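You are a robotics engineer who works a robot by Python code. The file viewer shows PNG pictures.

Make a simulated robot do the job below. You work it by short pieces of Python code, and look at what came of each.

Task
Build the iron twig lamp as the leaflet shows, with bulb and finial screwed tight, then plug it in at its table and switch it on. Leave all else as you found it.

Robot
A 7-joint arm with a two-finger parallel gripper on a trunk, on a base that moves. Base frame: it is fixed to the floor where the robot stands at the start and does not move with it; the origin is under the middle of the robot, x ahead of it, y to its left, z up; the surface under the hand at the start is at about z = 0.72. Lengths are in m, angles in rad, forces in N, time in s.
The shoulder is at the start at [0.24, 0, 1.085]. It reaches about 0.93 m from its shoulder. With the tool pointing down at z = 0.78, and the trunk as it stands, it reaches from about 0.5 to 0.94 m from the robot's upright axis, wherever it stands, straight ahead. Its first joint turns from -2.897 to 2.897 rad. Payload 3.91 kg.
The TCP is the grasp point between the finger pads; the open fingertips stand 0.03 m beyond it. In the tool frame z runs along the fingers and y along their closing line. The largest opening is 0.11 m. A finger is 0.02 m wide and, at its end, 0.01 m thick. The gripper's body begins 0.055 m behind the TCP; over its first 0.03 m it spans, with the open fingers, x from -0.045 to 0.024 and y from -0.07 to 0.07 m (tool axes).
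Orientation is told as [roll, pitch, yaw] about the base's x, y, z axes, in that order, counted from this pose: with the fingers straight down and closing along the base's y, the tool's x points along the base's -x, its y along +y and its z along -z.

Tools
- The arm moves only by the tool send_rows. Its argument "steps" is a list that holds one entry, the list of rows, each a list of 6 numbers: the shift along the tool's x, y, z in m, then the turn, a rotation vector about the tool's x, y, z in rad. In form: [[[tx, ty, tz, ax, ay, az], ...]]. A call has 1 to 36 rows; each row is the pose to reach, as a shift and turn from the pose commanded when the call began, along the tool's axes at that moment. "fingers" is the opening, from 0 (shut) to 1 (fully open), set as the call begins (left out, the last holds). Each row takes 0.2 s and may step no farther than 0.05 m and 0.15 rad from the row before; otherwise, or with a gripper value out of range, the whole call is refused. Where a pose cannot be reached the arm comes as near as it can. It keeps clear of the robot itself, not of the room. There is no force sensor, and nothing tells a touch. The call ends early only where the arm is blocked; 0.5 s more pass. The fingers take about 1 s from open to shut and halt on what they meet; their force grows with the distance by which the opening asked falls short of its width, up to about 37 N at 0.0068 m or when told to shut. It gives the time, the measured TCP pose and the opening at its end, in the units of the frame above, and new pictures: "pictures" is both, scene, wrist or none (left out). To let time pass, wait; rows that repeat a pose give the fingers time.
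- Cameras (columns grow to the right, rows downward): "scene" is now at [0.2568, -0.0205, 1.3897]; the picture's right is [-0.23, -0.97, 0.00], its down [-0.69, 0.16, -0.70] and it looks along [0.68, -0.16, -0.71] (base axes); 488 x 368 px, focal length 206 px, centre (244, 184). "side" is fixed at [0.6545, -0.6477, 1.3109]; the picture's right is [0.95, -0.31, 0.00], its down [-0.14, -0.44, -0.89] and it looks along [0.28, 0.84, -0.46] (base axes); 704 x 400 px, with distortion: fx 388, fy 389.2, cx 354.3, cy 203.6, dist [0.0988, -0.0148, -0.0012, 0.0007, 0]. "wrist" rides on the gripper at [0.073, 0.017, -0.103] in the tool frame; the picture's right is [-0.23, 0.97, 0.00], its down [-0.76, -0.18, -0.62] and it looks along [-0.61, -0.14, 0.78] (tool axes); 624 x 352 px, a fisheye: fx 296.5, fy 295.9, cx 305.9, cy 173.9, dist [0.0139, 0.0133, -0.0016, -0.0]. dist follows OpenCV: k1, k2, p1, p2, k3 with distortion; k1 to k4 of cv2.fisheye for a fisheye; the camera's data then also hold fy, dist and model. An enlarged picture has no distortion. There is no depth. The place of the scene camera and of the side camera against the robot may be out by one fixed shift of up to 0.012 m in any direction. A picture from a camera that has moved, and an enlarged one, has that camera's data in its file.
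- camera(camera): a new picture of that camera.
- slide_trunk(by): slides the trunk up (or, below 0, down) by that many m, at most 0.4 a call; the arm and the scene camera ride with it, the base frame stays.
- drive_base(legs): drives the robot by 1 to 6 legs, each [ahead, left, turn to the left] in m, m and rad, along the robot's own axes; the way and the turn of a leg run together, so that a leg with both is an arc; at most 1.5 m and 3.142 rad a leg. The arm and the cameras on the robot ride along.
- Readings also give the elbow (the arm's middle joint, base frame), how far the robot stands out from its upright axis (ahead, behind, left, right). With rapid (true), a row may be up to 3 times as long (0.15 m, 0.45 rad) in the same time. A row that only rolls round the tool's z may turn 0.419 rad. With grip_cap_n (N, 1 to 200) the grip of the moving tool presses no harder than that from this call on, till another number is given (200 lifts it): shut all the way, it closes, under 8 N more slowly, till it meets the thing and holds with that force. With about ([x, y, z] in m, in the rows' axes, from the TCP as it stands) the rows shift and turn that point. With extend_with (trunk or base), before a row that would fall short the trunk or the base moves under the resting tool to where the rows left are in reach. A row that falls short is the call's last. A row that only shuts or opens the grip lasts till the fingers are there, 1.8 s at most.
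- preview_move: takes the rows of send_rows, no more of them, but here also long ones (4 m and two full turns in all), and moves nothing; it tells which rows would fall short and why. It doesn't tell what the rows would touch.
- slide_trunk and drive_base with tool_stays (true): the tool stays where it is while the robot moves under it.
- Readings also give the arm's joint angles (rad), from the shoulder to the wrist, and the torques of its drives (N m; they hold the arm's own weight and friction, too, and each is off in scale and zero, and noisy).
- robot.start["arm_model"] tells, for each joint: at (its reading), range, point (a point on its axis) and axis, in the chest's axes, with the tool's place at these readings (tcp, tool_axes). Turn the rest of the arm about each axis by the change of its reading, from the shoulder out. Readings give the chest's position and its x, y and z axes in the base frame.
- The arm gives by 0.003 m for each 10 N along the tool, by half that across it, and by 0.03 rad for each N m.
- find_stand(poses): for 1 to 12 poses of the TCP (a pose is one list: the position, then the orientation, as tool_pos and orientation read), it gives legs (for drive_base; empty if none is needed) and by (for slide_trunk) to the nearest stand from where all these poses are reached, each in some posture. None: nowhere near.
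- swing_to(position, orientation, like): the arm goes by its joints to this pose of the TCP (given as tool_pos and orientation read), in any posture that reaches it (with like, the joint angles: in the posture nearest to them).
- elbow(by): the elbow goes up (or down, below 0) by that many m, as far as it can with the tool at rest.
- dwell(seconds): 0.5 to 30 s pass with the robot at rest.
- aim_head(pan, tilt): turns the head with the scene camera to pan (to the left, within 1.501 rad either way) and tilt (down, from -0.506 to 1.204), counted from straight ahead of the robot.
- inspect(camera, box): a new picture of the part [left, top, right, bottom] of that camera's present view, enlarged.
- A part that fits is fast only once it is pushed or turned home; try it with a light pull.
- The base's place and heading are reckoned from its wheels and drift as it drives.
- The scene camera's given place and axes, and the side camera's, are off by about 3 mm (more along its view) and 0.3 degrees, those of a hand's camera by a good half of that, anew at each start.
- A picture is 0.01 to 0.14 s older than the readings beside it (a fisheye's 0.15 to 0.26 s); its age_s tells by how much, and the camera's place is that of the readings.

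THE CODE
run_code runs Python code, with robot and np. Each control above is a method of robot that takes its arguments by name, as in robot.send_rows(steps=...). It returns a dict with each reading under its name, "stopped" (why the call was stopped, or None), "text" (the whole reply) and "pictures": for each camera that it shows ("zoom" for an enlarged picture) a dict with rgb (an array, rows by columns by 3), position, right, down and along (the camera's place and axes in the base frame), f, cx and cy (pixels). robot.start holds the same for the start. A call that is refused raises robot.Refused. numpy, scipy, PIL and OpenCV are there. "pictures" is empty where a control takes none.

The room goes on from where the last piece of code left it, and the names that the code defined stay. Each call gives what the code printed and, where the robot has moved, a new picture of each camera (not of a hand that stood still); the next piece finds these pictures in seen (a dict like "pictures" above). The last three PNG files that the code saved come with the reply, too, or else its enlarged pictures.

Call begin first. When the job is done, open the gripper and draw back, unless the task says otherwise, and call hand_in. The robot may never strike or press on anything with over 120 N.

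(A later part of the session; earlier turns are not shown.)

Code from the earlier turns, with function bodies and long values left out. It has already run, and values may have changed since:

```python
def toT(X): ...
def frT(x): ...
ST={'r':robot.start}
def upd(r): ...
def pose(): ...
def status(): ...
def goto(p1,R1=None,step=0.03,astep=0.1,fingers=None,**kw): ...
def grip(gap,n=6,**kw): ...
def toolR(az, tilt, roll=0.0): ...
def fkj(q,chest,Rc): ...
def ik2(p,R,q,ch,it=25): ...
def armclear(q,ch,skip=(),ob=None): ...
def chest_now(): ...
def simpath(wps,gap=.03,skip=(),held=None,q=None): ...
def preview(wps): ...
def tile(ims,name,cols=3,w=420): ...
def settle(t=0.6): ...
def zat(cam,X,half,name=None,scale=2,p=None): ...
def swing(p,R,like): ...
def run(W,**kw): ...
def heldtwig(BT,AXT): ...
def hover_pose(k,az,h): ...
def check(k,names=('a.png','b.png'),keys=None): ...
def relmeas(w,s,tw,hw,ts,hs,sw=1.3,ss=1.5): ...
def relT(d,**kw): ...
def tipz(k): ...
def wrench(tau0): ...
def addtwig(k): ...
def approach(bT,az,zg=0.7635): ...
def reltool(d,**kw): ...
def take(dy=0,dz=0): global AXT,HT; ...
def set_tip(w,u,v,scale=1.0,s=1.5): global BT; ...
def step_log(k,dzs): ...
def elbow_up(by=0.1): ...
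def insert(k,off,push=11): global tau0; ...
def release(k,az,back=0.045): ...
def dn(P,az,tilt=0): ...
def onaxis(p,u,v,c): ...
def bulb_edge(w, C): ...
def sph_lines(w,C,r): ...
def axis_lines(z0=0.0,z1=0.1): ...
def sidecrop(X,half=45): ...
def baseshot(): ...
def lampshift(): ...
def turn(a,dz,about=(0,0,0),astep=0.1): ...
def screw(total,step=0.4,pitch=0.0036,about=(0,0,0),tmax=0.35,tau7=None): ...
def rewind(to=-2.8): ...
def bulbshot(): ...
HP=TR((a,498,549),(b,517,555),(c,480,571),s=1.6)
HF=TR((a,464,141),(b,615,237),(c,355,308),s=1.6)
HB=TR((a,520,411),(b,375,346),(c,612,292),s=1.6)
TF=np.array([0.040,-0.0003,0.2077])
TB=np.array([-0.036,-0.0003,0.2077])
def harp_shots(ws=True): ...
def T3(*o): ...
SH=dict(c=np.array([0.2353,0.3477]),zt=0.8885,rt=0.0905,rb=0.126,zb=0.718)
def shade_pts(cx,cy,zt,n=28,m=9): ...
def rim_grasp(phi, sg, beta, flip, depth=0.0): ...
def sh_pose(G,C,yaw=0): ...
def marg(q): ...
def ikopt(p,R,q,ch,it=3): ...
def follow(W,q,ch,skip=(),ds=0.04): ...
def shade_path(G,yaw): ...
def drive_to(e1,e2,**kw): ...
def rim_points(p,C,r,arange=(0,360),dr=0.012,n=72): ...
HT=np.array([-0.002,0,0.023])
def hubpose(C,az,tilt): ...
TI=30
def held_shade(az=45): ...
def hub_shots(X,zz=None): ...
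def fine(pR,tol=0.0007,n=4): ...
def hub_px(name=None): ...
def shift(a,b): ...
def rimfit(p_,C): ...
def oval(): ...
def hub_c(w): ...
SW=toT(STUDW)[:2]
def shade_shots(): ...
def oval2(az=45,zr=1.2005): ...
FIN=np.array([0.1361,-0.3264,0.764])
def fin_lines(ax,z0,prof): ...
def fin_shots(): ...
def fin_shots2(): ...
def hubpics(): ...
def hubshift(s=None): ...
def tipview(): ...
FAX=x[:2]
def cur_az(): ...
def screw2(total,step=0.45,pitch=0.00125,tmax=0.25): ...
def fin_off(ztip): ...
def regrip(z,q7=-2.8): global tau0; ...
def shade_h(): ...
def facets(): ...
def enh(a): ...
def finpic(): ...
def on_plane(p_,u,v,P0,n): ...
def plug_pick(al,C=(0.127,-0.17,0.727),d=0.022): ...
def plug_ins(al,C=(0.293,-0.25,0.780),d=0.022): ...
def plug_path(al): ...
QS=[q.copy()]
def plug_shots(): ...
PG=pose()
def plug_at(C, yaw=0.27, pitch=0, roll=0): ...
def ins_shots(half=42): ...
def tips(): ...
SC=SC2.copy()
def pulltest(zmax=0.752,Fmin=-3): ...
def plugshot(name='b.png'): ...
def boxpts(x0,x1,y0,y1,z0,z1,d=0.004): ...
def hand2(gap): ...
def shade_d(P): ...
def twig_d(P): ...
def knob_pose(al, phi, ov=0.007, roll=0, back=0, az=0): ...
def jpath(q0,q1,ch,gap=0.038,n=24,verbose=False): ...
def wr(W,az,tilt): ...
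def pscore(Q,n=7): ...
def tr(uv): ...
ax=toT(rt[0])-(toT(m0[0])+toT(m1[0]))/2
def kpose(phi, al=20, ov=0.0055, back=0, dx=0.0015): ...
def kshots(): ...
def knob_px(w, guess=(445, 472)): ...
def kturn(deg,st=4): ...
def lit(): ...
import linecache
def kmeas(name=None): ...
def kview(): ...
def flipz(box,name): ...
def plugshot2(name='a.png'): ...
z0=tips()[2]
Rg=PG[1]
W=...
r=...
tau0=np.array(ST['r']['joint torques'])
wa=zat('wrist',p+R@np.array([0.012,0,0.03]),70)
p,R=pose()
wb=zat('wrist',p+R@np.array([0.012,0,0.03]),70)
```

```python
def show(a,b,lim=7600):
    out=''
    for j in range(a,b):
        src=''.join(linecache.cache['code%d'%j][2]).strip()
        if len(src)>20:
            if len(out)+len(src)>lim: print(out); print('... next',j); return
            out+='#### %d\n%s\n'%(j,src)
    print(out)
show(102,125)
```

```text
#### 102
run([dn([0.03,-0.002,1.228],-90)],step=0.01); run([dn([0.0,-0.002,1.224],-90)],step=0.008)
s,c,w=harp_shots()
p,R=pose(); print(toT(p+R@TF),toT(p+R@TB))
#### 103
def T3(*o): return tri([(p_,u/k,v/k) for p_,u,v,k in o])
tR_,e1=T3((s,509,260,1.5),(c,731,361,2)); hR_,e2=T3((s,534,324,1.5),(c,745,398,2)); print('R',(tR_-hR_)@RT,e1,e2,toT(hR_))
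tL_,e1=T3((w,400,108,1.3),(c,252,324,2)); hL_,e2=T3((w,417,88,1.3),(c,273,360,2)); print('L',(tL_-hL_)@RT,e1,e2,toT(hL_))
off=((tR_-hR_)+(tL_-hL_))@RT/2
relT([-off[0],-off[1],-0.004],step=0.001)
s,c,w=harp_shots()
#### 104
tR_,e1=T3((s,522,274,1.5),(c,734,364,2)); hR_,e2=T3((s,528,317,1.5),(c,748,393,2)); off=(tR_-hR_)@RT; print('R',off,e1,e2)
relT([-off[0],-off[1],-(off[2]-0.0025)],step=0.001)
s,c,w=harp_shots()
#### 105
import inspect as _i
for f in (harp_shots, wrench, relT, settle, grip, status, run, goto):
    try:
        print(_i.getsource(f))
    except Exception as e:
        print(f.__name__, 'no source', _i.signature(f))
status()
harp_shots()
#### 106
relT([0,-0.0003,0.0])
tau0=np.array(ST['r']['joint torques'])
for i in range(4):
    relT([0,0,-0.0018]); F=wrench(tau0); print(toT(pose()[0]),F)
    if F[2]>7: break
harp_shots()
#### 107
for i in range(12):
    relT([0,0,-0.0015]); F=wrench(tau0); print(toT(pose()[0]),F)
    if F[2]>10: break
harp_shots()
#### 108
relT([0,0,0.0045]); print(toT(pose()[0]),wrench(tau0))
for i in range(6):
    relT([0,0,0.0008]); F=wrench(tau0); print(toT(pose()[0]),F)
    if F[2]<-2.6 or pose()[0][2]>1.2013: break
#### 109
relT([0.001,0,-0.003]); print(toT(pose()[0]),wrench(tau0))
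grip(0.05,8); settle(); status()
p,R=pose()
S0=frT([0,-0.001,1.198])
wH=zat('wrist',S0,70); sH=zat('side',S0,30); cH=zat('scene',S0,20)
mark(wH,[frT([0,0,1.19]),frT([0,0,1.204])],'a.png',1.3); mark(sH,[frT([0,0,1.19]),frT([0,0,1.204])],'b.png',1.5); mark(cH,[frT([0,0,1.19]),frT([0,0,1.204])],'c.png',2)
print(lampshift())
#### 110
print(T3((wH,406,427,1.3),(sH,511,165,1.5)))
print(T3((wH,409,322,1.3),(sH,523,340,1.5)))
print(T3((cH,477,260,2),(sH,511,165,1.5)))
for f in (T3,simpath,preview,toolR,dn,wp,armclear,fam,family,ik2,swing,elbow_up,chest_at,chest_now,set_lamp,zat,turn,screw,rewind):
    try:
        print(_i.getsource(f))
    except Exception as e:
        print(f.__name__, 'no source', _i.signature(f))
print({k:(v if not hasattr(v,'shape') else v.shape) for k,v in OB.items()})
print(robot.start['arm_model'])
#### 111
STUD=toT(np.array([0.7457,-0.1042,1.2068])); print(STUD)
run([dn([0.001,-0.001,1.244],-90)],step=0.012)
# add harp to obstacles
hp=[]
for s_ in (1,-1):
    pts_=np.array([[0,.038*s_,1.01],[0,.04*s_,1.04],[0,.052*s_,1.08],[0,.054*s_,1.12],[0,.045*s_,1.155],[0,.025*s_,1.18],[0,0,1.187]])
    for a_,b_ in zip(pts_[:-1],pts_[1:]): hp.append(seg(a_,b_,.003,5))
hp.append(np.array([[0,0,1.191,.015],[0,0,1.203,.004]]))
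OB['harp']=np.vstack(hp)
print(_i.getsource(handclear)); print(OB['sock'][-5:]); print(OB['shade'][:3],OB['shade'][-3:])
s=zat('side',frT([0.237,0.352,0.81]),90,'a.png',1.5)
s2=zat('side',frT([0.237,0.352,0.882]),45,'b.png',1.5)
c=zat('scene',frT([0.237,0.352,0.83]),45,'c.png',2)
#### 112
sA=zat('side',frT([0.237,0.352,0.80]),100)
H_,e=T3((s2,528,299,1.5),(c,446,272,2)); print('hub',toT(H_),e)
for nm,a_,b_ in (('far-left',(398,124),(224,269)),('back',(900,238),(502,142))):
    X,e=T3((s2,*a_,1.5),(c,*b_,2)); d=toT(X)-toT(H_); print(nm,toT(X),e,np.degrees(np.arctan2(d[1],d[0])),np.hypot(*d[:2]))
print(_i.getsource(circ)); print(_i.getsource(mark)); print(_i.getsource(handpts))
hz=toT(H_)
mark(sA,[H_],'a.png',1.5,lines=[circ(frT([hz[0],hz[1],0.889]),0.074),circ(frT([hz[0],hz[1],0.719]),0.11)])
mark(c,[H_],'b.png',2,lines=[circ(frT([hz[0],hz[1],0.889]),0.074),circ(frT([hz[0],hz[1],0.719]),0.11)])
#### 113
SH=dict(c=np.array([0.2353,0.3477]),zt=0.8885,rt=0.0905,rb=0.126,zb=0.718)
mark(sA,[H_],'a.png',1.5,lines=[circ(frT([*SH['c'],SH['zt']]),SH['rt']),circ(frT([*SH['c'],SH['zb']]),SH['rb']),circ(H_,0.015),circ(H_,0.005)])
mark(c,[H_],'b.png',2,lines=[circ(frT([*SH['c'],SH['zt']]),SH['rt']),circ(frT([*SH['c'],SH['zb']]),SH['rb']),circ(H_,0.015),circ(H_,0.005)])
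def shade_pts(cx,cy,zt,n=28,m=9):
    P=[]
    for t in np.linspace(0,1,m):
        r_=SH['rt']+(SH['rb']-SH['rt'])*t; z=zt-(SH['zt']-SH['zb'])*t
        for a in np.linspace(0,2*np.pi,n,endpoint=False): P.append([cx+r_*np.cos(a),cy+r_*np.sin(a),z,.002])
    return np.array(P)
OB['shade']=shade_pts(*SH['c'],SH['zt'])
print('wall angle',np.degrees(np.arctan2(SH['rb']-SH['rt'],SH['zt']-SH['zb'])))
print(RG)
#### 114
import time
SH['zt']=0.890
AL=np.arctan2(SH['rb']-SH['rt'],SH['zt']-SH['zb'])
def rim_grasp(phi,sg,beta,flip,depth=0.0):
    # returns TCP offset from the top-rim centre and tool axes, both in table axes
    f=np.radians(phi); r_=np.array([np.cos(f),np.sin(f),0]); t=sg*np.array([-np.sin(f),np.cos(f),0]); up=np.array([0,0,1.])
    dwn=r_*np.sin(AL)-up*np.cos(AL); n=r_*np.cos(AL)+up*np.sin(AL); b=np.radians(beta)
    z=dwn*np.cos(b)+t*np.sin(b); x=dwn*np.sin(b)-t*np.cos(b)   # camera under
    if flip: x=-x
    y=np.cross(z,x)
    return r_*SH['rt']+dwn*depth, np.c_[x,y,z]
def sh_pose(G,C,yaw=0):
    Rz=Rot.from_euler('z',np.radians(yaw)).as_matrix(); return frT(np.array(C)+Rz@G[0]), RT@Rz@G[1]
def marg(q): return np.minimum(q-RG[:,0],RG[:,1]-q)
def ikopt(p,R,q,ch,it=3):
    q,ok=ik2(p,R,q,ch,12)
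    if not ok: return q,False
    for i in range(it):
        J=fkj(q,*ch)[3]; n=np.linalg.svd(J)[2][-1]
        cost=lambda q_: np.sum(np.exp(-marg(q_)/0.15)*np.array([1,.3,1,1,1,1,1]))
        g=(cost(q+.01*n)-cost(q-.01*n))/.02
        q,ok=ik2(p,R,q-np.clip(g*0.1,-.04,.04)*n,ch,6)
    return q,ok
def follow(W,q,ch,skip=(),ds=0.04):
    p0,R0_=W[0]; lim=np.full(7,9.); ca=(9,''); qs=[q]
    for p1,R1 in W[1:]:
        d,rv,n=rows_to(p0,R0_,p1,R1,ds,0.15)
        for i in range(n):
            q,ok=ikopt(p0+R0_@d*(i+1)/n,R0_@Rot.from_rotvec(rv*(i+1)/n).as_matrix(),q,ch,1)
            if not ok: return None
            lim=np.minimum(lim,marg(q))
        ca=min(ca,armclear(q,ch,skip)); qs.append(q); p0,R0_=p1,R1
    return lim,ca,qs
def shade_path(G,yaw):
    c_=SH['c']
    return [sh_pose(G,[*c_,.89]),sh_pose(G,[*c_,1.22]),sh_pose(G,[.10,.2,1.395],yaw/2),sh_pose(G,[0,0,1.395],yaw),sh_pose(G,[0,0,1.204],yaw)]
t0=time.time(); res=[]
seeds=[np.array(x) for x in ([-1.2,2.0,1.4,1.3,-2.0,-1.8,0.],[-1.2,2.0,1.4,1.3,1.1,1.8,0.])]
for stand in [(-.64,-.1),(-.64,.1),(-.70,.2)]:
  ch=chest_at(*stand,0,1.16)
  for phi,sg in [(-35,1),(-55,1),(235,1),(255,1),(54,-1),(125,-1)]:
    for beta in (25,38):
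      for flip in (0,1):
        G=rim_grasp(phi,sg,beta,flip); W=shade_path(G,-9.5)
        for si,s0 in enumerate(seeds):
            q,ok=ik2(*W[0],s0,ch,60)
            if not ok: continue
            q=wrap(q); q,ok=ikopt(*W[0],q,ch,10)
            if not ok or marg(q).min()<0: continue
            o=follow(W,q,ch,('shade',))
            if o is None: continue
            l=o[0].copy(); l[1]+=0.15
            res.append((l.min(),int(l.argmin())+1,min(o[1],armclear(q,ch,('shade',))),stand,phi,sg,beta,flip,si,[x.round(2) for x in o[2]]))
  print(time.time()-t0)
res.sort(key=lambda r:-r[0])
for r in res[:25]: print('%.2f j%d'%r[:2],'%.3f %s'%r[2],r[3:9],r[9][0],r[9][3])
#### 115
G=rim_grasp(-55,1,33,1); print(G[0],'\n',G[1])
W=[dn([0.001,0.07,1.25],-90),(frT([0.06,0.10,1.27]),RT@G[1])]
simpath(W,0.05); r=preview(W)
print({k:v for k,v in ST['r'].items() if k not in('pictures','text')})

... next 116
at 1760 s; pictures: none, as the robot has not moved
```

```python
show(130,150)
```

```text
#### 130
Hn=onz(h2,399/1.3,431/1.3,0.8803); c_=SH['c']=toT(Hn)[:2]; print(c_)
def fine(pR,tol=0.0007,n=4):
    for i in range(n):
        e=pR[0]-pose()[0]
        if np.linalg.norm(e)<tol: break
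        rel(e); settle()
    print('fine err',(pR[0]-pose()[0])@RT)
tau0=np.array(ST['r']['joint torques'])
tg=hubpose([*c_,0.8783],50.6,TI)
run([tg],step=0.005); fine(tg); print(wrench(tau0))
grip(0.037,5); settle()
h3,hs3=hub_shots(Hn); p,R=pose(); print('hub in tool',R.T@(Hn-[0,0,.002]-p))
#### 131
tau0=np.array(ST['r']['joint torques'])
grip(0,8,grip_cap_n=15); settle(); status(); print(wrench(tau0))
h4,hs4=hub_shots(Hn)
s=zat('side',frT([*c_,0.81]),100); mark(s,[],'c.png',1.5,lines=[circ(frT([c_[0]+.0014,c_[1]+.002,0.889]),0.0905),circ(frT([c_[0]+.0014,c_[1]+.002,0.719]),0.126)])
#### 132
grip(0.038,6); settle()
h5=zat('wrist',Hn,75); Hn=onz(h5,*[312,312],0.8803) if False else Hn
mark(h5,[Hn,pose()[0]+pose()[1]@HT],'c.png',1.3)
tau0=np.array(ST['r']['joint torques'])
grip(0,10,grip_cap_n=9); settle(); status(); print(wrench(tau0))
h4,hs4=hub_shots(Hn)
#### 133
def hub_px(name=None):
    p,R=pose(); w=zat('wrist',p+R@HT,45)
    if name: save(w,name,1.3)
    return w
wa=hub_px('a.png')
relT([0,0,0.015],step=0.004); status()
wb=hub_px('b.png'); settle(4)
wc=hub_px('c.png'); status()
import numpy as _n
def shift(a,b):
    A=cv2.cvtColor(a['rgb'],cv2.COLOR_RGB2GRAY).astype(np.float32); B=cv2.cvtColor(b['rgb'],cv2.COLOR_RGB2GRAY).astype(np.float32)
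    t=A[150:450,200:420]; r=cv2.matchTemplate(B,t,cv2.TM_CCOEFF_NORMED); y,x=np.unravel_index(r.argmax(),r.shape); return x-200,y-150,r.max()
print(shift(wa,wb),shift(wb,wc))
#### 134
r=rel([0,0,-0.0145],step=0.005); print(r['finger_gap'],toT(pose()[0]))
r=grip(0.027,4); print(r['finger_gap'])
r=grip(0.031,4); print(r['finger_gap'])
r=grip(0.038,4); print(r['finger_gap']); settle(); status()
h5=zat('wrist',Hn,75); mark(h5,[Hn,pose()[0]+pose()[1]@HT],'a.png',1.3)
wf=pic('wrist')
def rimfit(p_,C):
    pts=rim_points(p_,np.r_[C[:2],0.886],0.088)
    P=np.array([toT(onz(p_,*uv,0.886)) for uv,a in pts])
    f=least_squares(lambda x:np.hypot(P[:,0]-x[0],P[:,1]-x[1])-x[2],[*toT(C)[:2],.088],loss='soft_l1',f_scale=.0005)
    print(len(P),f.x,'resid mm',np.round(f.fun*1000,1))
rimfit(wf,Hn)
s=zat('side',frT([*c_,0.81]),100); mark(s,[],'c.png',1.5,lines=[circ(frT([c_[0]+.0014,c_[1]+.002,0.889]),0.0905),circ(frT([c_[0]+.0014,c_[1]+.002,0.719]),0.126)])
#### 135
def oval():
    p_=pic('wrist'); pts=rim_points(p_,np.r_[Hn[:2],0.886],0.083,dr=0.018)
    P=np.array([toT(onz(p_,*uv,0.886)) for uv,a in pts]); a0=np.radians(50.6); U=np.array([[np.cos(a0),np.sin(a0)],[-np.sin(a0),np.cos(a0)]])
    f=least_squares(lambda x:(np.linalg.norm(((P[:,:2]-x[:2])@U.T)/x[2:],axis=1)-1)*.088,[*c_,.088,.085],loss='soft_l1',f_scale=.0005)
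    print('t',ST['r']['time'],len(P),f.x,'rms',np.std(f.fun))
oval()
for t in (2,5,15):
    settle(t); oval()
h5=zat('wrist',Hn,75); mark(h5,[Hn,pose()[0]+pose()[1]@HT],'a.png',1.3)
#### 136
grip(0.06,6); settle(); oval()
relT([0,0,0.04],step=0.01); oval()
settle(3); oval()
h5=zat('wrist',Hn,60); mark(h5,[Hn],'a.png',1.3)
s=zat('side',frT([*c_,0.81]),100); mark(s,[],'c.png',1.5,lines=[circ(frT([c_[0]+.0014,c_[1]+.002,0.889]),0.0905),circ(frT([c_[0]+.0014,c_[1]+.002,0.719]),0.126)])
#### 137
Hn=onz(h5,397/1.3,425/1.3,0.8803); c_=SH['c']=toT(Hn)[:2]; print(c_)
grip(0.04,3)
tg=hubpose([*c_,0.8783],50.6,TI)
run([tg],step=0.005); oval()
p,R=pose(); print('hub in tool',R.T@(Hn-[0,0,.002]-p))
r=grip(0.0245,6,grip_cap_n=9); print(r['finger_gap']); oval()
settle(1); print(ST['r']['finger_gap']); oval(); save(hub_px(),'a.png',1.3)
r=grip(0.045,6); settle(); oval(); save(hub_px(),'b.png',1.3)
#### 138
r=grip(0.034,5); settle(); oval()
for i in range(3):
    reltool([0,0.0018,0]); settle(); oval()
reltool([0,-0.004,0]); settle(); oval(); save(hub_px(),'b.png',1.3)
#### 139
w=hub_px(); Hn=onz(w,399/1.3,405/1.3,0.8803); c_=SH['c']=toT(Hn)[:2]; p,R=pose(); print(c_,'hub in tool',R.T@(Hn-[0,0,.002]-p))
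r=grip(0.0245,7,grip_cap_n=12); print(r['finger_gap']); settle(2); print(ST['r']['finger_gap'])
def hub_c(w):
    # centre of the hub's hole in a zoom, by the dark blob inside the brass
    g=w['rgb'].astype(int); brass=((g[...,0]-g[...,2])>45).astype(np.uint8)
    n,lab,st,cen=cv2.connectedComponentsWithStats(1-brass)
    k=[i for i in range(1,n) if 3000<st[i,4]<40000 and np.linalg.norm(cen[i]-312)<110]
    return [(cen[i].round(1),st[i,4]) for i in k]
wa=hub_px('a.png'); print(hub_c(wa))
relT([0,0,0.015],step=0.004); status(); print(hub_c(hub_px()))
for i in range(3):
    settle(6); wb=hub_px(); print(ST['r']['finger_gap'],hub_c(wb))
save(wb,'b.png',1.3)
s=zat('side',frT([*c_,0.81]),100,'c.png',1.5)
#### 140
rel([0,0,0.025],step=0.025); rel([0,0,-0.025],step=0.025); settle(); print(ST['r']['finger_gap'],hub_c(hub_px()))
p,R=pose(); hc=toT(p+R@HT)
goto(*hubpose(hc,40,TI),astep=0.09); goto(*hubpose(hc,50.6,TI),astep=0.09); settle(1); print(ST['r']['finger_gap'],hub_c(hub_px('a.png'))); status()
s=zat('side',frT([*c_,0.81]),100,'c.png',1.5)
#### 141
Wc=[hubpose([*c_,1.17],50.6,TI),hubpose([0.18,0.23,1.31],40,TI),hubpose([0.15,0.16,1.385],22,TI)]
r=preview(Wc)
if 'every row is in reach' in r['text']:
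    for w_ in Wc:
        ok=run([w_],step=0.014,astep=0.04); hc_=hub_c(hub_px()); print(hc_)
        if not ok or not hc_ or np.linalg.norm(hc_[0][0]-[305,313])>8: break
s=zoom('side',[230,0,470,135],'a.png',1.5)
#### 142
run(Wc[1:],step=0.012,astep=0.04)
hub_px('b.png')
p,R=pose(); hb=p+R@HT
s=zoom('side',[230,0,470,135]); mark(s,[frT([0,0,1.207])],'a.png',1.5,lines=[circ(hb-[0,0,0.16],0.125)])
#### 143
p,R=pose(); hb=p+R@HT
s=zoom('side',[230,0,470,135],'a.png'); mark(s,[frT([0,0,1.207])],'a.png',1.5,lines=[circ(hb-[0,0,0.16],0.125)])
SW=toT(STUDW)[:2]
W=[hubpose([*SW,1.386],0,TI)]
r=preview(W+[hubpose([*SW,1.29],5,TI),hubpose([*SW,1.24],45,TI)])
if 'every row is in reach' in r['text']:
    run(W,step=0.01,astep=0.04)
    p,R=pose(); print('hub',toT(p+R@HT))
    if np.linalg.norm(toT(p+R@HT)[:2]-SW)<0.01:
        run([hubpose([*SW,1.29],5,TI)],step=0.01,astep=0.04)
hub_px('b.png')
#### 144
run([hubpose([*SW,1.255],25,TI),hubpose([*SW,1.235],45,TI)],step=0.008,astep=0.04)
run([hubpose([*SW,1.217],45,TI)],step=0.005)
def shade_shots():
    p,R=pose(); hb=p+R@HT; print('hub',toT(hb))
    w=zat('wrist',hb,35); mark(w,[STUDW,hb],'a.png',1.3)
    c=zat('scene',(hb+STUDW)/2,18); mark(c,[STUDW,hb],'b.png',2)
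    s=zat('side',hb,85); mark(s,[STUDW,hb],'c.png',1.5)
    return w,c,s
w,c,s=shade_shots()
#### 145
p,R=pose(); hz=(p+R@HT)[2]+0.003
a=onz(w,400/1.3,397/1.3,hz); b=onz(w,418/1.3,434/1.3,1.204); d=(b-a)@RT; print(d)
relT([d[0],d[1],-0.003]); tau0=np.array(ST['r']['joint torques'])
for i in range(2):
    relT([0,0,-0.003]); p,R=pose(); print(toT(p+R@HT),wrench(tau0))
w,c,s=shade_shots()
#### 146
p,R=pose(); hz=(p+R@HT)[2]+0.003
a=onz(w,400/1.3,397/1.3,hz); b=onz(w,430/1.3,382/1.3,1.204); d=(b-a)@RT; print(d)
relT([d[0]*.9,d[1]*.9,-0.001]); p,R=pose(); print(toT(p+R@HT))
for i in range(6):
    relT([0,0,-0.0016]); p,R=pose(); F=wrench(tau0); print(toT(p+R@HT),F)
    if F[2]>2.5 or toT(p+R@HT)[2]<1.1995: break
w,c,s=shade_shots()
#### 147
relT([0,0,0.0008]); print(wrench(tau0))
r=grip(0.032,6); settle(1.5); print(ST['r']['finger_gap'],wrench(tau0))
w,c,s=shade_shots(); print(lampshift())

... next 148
at 1760 s; pictures: none, as the robot has not moved
```

```python
show(146,168)
```

```text
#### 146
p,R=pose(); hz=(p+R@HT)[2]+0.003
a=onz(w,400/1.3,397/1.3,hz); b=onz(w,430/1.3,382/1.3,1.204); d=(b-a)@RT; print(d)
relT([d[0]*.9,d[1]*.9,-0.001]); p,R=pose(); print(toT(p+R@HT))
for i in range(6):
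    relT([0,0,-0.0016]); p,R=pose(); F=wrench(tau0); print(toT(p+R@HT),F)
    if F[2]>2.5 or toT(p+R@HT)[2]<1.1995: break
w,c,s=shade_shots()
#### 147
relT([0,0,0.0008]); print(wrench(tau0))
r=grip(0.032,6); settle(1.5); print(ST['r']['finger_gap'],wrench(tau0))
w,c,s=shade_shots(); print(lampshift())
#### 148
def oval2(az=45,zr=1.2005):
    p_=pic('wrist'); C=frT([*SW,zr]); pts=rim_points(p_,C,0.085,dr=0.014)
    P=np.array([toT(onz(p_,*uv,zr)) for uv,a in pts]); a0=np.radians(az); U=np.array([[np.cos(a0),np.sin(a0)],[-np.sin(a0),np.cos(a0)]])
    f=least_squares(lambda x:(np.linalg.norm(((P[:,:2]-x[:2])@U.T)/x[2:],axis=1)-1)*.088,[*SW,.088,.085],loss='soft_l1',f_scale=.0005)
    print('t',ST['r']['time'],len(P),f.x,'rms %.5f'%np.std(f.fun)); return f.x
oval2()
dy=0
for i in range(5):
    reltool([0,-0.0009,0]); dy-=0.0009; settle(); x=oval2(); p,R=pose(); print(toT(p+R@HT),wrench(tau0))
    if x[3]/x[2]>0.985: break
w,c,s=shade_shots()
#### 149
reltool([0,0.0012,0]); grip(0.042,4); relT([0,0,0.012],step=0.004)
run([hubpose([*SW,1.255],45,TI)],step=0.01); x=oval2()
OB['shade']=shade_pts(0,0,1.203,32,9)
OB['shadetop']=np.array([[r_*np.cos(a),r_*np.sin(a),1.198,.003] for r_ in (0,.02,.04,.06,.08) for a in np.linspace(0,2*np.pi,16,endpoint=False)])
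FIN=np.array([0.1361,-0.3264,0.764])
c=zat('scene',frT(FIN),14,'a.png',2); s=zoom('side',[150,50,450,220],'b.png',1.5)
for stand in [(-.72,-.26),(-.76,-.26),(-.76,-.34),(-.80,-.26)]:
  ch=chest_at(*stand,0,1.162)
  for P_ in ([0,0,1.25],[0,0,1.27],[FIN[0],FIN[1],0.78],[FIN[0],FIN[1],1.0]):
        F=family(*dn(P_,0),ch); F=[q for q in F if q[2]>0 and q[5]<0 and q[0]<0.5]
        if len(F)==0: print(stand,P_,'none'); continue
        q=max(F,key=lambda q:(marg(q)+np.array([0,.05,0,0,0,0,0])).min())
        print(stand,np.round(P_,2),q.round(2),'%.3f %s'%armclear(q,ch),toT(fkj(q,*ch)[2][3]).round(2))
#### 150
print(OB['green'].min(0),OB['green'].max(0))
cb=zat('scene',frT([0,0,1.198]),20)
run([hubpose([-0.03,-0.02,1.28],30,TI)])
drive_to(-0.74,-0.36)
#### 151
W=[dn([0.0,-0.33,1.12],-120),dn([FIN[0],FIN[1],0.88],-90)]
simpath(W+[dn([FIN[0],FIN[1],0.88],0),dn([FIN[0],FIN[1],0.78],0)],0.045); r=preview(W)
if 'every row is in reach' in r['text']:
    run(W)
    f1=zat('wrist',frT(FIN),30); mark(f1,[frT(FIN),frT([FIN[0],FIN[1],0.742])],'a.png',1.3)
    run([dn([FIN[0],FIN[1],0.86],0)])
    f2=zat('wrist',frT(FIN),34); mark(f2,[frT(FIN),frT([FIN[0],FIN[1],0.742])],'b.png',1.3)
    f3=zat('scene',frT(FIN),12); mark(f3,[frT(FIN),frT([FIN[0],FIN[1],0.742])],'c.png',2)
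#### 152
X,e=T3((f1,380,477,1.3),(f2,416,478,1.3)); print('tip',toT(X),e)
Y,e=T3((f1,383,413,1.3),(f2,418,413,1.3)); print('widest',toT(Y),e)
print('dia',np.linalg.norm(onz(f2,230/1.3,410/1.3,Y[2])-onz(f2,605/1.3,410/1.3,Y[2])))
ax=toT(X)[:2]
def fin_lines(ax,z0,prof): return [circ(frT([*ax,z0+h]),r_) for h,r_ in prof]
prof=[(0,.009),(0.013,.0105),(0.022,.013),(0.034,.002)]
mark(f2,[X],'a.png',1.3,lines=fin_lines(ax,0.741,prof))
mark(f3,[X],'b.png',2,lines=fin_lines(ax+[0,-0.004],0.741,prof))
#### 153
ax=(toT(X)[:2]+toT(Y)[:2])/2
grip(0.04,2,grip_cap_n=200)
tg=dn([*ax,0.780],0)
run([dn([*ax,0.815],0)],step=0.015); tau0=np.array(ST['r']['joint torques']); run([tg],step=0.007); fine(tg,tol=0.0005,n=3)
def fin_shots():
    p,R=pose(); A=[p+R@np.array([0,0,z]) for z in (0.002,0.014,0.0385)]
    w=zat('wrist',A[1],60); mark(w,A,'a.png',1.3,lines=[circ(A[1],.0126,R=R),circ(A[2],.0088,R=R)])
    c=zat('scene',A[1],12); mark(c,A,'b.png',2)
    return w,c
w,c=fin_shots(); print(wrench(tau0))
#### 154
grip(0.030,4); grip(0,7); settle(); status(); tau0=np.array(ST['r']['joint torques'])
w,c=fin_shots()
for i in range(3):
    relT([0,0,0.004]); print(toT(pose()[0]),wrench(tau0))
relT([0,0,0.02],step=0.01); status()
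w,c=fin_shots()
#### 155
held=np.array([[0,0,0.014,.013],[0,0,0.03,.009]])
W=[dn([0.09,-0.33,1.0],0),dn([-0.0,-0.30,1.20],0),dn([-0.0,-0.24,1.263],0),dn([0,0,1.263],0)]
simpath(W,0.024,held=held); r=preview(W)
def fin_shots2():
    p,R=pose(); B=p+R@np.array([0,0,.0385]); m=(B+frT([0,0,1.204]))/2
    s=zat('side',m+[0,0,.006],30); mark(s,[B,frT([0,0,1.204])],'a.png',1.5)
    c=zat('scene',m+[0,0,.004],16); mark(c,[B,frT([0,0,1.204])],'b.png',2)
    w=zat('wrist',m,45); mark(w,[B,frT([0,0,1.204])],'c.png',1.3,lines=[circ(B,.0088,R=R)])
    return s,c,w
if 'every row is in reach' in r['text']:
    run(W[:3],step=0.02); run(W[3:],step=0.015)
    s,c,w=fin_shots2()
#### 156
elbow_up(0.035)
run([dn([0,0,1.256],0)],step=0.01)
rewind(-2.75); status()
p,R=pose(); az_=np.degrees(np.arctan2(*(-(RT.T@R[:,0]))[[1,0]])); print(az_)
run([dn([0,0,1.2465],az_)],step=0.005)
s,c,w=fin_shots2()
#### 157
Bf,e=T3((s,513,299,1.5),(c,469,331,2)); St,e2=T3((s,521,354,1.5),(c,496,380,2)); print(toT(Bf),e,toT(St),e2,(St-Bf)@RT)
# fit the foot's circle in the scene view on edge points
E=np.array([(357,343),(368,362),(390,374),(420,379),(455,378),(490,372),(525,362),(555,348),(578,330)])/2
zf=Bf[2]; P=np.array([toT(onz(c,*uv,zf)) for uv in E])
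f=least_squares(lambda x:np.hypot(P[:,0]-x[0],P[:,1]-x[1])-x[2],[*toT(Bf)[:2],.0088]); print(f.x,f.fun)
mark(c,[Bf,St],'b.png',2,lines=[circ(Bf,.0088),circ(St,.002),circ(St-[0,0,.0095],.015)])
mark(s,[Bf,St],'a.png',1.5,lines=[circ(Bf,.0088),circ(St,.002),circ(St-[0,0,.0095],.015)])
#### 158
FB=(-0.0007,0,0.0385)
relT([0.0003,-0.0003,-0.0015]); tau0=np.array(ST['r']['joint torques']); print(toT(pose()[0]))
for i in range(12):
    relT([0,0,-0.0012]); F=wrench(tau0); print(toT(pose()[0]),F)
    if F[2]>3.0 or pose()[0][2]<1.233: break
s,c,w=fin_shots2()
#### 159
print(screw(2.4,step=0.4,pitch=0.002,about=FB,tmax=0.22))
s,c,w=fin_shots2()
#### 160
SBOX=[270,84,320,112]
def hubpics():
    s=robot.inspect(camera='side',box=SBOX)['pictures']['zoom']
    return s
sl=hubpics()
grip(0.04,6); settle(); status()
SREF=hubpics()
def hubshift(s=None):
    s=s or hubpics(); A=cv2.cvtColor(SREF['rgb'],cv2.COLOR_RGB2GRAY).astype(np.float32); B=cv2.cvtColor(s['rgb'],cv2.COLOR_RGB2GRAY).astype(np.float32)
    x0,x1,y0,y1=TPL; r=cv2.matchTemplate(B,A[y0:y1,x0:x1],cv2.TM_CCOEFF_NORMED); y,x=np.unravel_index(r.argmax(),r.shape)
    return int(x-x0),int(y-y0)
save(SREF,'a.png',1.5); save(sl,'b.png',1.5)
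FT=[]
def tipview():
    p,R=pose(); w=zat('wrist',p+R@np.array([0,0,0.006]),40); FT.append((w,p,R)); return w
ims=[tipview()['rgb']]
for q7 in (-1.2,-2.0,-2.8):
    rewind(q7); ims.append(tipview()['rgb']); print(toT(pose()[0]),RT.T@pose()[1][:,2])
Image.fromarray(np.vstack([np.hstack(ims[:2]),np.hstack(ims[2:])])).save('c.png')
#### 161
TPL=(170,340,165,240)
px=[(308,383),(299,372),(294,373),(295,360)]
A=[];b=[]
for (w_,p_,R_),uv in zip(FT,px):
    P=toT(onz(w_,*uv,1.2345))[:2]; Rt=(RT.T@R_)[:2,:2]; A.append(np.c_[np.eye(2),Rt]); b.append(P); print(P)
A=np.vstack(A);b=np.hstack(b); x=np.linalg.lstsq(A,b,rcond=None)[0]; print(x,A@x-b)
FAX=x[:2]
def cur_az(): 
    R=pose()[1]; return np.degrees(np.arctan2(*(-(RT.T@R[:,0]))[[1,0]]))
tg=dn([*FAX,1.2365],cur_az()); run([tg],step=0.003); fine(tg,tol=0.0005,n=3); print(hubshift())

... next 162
at 1760 s; pictures: none, as the robot has not moved
```

```python
show(162,168,4200); show(125,130,3500)
```

```text
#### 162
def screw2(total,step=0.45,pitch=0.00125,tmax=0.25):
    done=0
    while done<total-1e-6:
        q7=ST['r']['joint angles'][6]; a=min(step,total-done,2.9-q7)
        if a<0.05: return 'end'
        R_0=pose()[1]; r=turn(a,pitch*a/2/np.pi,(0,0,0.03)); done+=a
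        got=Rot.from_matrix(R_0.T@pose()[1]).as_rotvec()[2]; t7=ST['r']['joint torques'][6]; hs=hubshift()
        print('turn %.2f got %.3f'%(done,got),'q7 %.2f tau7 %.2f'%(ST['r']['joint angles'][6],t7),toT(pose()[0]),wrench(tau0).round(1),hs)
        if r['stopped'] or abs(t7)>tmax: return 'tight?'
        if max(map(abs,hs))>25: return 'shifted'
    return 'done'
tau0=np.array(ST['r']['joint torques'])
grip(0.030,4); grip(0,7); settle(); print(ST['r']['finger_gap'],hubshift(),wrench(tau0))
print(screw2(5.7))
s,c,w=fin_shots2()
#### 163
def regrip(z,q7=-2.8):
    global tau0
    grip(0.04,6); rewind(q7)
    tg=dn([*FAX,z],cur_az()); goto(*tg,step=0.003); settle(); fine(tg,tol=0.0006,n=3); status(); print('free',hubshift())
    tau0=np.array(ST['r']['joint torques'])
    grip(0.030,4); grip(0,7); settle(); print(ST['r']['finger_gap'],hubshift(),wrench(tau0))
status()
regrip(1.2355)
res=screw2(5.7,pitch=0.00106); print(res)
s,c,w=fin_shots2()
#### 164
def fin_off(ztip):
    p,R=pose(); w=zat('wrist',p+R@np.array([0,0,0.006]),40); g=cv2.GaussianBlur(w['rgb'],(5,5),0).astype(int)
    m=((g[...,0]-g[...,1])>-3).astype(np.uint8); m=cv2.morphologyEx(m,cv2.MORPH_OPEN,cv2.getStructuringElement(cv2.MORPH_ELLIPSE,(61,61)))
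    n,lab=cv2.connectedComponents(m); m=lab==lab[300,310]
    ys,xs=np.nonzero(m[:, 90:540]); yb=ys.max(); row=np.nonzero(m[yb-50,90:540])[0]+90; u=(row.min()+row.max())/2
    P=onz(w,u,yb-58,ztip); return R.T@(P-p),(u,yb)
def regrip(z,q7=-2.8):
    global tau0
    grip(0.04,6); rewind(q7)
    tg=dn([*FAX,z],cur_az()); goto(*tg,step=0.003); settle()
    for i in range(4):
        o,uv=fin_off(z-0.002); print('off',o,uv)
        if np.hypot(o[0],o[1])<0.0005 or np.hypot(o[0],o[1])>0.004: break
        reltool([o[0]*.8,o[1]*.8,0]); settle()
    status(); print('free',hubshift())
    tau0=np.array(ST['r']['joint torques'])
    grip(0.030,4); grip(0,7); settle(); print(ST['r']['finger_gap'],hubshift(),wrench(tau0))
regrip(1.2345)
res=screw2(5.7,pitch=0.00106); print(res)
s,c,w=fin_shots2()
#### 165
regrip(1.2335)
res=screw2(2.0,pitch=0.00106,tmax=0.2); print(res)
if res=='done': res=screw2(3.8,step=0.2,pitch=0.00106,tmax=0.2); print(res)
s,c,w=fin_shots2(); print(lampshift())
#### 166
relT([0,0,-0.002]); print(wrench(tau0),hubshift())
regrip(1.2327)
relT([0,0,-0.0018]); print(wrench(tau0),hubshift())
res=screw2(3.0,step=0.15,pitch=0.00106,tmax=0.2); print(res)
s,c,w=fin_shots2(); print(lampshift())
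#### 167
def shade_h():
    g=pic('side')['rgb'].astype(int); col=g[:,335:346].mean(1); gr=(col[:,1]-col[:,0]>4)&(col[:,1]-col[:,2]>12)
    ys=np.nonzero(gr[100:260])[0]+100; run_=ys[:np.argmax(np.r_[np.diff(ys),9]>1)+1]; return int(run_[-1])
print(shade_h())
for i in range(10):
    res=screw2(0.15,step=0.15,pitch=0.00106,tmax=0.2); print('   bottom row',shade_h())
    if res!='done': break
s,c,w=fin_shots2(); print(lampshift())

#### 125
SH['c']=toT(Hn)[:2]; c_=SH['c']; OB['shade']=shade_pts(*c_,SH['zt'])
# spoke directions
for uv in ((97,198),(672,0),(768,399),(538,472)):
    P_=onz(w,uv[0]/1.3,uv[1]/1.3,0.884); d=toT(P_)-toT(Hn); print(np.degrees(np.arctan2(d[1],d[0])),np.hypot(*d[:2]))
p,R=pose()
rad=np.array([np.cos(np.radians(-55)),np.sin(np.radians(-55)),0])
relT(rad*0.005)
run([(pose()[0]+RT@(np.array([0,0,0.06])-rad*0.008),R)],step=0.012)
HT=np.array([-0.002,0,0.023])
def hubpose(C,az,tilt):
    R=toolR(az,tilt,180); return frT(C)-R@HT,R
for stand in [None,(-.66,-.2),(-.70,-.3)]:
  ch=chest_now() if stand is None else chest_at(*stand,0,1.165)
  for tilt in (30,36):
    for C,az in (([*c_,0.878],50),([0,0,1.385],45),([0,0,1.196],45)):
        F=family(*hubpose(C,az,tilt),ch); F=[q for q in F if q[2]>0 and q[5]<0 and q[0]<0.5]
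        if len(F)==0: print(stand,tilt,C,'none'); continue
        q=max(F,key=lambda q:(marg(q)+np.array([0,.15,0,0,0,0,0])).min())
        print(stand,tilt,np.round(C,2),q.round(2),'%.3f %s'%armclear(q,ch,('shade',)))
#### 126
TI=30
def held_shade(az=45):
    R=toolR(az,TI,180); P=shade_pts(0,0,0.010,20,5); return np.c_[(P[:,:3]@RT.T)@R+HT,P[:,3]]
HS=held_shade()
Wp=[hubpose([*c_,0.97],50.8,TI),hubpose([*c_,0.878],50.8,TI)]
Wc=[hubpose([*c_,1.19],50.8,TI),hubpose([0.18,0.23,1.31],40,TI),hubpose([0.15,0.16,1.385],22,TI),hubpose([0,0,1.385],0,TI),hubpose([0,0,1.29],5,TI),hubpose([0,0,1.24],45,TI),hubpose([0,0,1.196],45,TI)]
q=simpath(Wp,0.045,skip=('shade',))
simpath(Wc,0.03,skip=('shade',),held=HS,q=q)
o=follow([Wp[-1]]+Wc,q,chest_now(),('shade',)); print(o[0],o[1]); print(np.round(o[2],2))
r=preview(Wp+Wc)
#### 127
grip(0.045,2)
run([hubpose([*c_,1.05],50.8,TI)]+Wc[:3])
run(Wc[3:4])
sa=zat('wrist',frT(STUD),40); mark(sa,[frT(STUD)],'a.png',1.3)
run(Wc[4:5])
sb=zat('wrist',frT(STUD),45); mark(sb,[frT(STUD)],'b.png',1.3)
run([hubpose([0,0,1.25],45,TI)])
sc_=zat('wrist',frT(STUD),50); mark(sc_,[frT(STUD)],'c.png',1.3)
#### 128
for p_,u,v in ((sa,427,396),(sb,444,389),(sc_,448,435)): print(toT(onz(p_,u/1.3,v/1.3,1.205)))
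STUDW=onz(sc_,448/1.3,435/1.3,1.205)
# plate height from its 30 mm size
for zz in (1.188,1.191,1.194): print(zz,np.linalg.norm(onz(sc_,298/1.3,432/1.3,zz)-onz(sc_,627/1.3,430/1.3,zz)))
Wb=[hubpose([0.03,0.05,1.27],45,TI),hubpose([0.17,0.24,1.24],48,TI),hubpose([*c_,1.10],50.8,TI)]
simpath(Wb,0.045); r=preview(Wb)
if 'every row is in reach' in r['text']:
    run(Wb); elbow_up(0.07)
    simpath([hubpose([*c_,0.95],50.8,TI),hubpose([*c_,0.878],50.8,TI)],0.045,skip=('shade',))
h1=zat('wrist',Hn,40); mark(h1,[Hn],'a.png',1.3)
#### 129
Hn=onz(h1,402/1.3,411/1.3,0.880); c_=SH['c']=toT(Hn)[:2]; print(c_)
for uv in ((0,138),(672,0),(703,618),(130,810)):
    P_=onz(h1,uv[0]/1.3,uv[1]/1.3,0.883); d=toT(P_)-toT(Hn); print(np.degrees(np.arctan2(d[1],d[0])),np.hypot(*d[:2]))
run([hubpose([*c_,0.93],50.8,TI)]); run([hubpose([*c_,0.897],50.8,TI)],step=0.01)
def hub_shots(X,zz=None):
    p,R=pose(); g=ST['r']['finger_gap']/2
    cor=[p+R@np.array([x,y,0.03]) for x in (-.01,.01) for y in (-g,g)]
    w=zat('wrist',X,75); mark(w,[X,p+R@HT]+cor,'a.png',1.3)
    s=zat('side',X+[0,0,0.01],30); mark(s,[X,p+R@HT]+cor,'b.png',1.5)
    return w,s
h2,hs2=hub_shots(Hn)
at 1760 s; pictures: none, as the robot has not moved
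```

```python
print(HT,TI,SH,SW,FAX,FIN,toT(HP),toT(HF),toT(HB),TF,TB,ax if np.size(ax)==2 else None)
show(174,177,2500); show(116,119,2500)
```

```text
[-0.002  0.     0.023] 30 {'c': array([0.2462, 0.3395]), 'zt': 0.888, 'rt': 0.089, 'rb': 0.1245, 'zb': 0.718} [ 0.001  -0.0002] [-0.0011  0.001 ] [ 0.1361 -0.3264  0.764 ] [ 0.0512 -0.3263  0.924 ] [ 0.0135 -0.3261  0.7543] [ 0.0886 -0.3262  0.7536] [ 0.04   -0.0003  0.2077] [-0.036  -0.0003  0.2077] None
#### 174
#### 175
OB['outlet']=np.array([[x,y,0.745,0.02] for x in np.linspace(.262,.333,4) for y in np.linspace(-.278,-.222,3)])
... next 176
#### 116
run(W)
#### 117
z=zoom('scene',[62,200,192,262],'a.png',2.2)
c1=zat('scene',frT([0,0,1.10]),60); mark(c1,[frT(STUD),frT([0,-.038,1.008]),frT([0,.038,1.008]),frT([-.046,0,1.013])],'b.png',2)
w1=zat('wrist',frT([*SH['c'],0.883]),70); mark(w1,[frT([*SH['c'],0.883])],'c.png',1.3,lines=[circ(frT([*SH['c'],SH['zt']]),SH['rt'])])
c_=SH['c']
W=[sh_pose(G,[*c_,1.10]),sh_pose(G,[*c_,0.96]),sh_pose(G,[*c_,.89])]
q=simpath(W,0.03,skip=('shade',))
W2=[sh_pose(G,[*c_,1.22]),sh_pose(G,[.12,.22,1.40],-5),sh_pose(G,[0,0,1.40],-9.5),sh_pose(G,[0,0,1.204],-9.5)]
simpath(W2,0.003,skip=('shade',),q=q)
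r=preview(W+W2)
#### 118
grip(0.036,2)
run([sh_pose(G,[*c_,1.10])])
elbow_up(0.06)
w2=zat('wrist',frT([*SH['c'],0.883]),120); mark(w2,[frT([*SH['c'],0.883])],'c.png',1.3,lines=[circ(frT([*SH['c'],SH['zt']]),SH['rt'])])

at 1760 s; pictures: none, as the robot has not moved
```

```python
show(176,177); print(np.round(QS,2))
W=[dn([0.15,-0.22,0.87],0,-20),dn([0.12,-0.33,0.93],0,5)]
simpath(W,0.042); r=preview(W)
if 'every row is in reach' in r['text']:
    run(W,step=0.02,astep=0.08)
```

```text
#### 176
Ps=dn([0.29,-0.37,0.99],0,35)
simpath([Ps],0.042); r=preview([Ps])
if 'every row is in reach' in r['text']: run([Ps])
ch=chest_now(); q=np.array(ST['r']['joint angles'],float); p,R=pose(); QS=[q.copy()]
for k in range(400):
    n=np.linalg.svd(fkj(q,*ch)[3])[2][-1]; n=n*-np.sign(n[2])
    q,ok=ik2(p,R,q+0.05*n,ch,8)
    if q[2]<QS[-1][2]-0.66: QS.append(q.copy())
    if q[2]<-2.1: break
QS.append(q.copy())
for a_,b_ in zip(QS[:-1],QS[1:]):
    dev=max(np.linalg.norm(fkj(a_+(b_-a_)*t,*ch)[0]-p) for t in np.linspace(0,1,7))
    print(b_.round(2),'%.3f %s'%armclear(b_,ch),toT(fkj(b_,*ch)[2][3]).round(2),'dev %.3f'%dev)

[[-0.45  1.68  1.78  0.99 -1.43 -0.94 -0.64]
 [-0.4   1.33  1.09  0.99 -0.83 -1.26 -0.47]
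 [-0.15  1.11  0.4   0.99 -0.28 -1.43 -0.19]
 [ 0.17  1.09 -0.28  0.99  0.21 -1.44  0.1 ]
 [ 0.43  1.27 -0.95  0.99  0.73 -1.3   0.37]
 [ 0.52  1.61 -1.64  0.99  1.32 -1.    0.57]
 [ 0.45  1.85 -2.12  0.99  1.78 -0.75  0.58]]
wp [ 0.15 -0.22  0.87] True arm 0.100 conduit hand 0.066 table lim 0.18 j6 [ 0.57  1.62 -1.74  1.36  1.9  -1.67  0.78] elb [-0.06 -0.45  1.12]
wp [ 0.12 -0.33  0.93] True arm 0.125 shade hand 0.091 shade lim 0.38 j6 [ 1.04  1.76 -1.63  1.87  1.67 -1.4   0.84] elb [-0.17 -0.57  1.17]
every row is in reach
t 1764.0 T [ 0.1199 -0.3288  0.9302] z_tool(T) [ 0.0859  0.0011 -0.9963] x_tool(T) [-0.9963 -0.0016 -0.0859] gap 0.0419 
 q [1.037, 1.77, -1.646, 1.869, 1.676, -1.384, 0.833] tau [-0.16, 15.5, 8.48, -1.8, -0.09, 0.13, 0.05] elbowT [-0.166  -0.5658  1.1773] chest z 1.107
arm clear 0.171 shade
at 1764 s; pictures: scene, wrist, side
```

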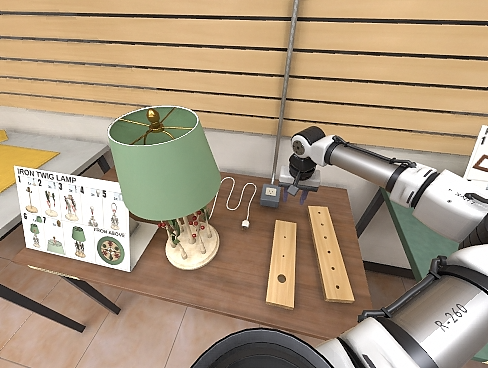

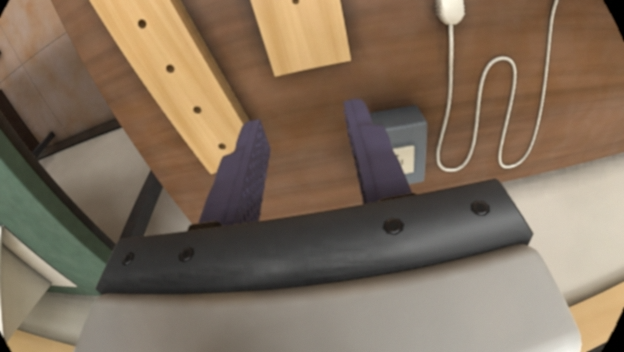

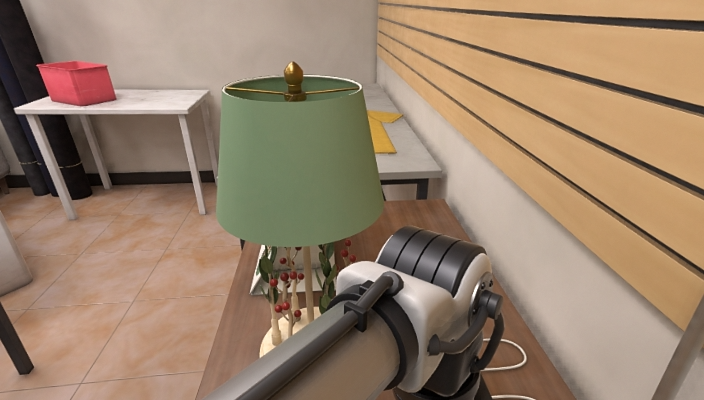

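```python
upd(robot.slide_trunk(by=0.053)); settle()
drive_to(-0.725,-0.352)
Ps=dn([0.30,-0.365,0.99],0,35)
simpath([Ps],0.042); r=preview([Ps])
if 'every row is in reach' in r['text']: run([Ps])
ch=chest_now(); q=np.array(ST['r']['joint angles'],float); p,R=pose(); QS2=[q.copy()]
for k in range(400):
    n=np.linalg.svd(fkj(q,*ch)[3])[2][-1]; n=n*np.sign(n[2])
    q,ok=ik2(p,R,q+0.05*n,ch,8)
    if q[2]>QS2[-1][2]+0.62: QS2.append(q.copy())
    if q[2]>1.85: break
QS2.append(q.copy()); print(QS2[0].round(2))
for a_,b_ in zip(QS2[:-1],QS2[1:]):
    dev=max(np.linalg.norm(fkj(a_+(b_-a_)*t,*ch)[0]-p) for t in np.linspace(0,1,7))
    print(b_.round(2),'%.3f %s'%armclear(b_,ch),toT(fkj(b_,*ch)[2][3]).round(2),'dev %.3f'%dev)
```

```text
None robot at [-0.7224 -0.351   0.    ] 0.010565006385355985
t 1768.1 T [ 0.0175 -0.3926  0.983 ] z_tool(T) [ 0.0849  0.0011 -0.9964] x_tool(T) [-0.9964 -0.0016 -0.0849] gap 0.0419 
 q [1.037, 1.777, -1.648, 1.871, 1.682, -1.381, 0.833] tau [0.01, 15.35, 8.29, -1.7, -0.11, 0.12, -0.02] elbowT [-0.2712 -0.6297  1.228 ] chest z 1.1561
wp [ 0.3   -0.365  0.99 ] True arm 0.164 conduit hand 0.122 conduit lim 0.39 j2 [ 0.54  1.64 -1.68  1.01  1.36 -0.98  0.59] elb [-0.15 -0.5   1.18]
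every row is in reach
t 1771.2 T [ 0.2996 -0.3655  0.9922] z_tool(T) [ 0.5753 -0.0005 -0.8179] x_tool(T) [-0.8179 -0.0021 -0.5753] gap 0.0419 
 q [0.543, 1.625, -1.672, 1.021, 1.346, -0.983, 0.586] tau [-0.22, 22.22, 7.11, -0.81, -0.33, 0.64, -0.01] elbowT [-0.1575 -0.5034  1.1778] chest z 1.1616
arm clear 0.166 conduit
[ 0.54  1.62 -1.67  1.02  1.35 -0.98  0.59]
[ 0.46  1.28 -1.02  1.02  0.78 -1.29  0.4 ] 0.165 conduit [-0.15 -0.47  1.08] dev 0.026
[ 0.22  1.09 -0.39  1.02  0.3  -1.44  0.14] 0.165 conduit [-0.15 -0.41  1.03] dev 0.022
[-0.08  1.07  0.25  1.02 -0.17 -1.46 -0.13] 0.156 shade [-0.15 -0.32  1.02] dev 0.020
[-0.35  1.23  0.88  1.02 -0.64 -1.34 -0.4 ] 0.093 shade [-0.15 -0.25  1.06] dev 0.022
[-0.47  1.53  1.51  1.02 -1.17 -1.08 -0.62] 0.078 shade [-0.15 -0.21  1.15] dev 0.024
[-0.45  1.73  1.86  1.02 -1.49 -0.89 -0.67] 0.095 shade [-0.15 -0.22  1.21] dev 0.007
at 1771 s; pictures: scene, wrist, side
```

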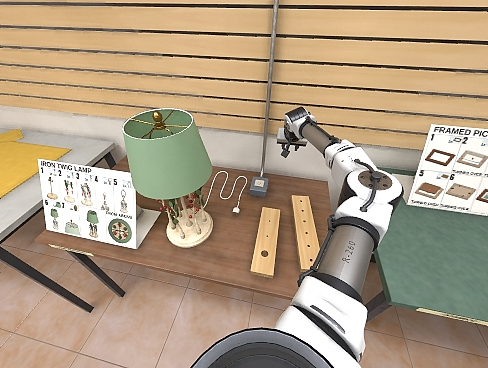

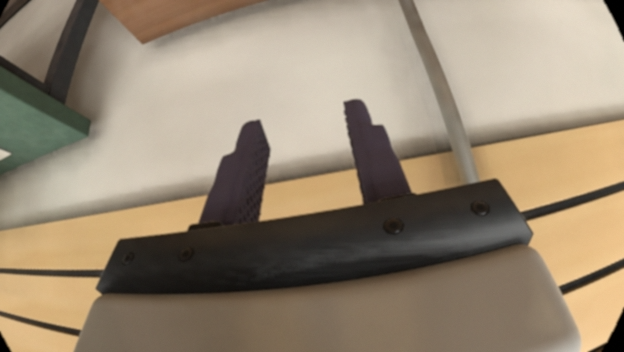

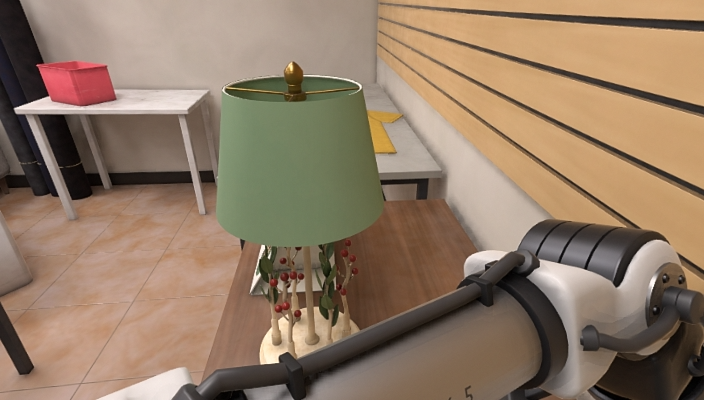

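```python
p,R=pose()
for qq in QS2[1:]:
    r=swing(p,R,qq); q=np.array(r['joint angles']); print(r['stopped'],q.round(2),toT(pose()[0]),'%.3f %s'%armclear(q,chest_now()))
    if r['stopped'] or np.abs(q-qq).max()>0.5: break
settle(); status()
elbow_up(0.04)
W=[dn([0.24,-0.37,1.03],0,20),dn([0.10,-0.34,1.08],0,3),dn([0.0,-0.30,1.20],0),dn([0.0,-0.24,1.263],0),dn([0,0,1.263],0),dn([0,0,1.24],0)]
simpath(W,0.042); r=preview(W)
```

```text
None [ 0.46  1.28 -0.98  1.02  0.77 -1.31  0.38] [ 0.2992 -0.364   0.9949] 0.165 conduit
None [ 0.22  1.1  -0.39  1.02  0.29 -1.45  0.14] [ 0.3002 -0.3648  0.9928] 0.166 conduit
None [-0.07  1.08  0.21  1.02 -0.14 -1.48 -0.12] [ 0.3    -0.3648  0.9927] 0.160 shade
None [-0.34  1.22  0.83  1.02 -0.61 -1.37 -0.38] [ 0.3003 -0.365   0.9932] 0.094 shade
None [-0.48  1.55  1.53  1.02 -1.18 -1.08 -0.62] [ 0.3004 -0.3648  0.9929] 0.077 shade
None [-0.46  1.69  1.76  1.02 -1.42 -0.95 -0.66] [ 0.3007 -0.3647  0.9927] 0.088 shade
t 1781.9 T [ 0.2996 -0.3652  0.9928] z_tool(T) [ 0.5761 -0.0017 -0.8173] x_tool(T) [-0.8173 -0.0005 -0.5761] gap 0.0419 
 q [-0.463, 1.686, 1.765, 1.018, -1.412, -0.951, -0.656] tau [-0.4, 21.49, -8.19, -2.07, 0.33, 0.57, 0.0] elbowT [-0.1434 -0.2139  1.1892] chest z 1.1535
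t 1783.6 T [ 0.2992 -0.3649  0.9927] z_tool(T) [ 0.5761 -0.0017 -0.8173] x_tool(T) [-0.8173 -0.0005 -0.5761] gap 0.0419 
 q [-0.412, 1.836, 2.058, 1.021, -1.691, -0.794, -0.661] tau [0.17, 21.63, -6.92, -4.25, 0.27, 0.57, 0.02] elbowT [-0.1482 -0.2332  1.2316] chest z 1.154
arm clear 0.111 shade
wp [ 0.24 -0.37  1.03] True arm 0.112 shade hand 0.136 conduit lim 0.24 j2 [-0.45  1.92  1.98  1.07 -1.89 -1.11 -0.56] elb [-0.16 -0.23  1.26]
wp [ 0.1  -0.34  1.08] True arm 0.120 shade hand 0.178 shade lim 0.05 j2 [-0.72  2.11  1.86  1.45 -2.12 -1.35 -0.6 ] elb [-0.22 -0.16  1.33]
wp [-0.  -0.3  1.2] True arm 0.151 shade hand 0.153 shade lim -0.17 j2 [-1.05  2.33  1.59  1.63 -2.33 -1.51 -0.54] elb [-0.32 -0.14  1.4 ]
wp [ 0.    -0.24   1.263] True arm 0.180 shade hand 0.122 shade lim -0.19 j2 [-1.12  2.36  1.55  1.46 -2.35 -1.67 -0.37] elb [-0.34 -0.13  1.41]
wp [0.    0.    1.263] True arm 0.096 fin hand 0.000 fin lim -0.18 j2 [-1.16  2.19  1.69  0.96 -2.15 -1.83  0.17] elb [-0.33 -0.09  1.36]
wp [0.   0.   1.24] True arm 0.073 fin hand 0.002 fin lim -0.01 j2 [-1.2   2.17  1.69  1.03 -2.14 -1.78  0.15] elb [-0.34 -0.08  1.35]
every row is in reach
at 1784 s; pictures: scene, wrist, side
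```

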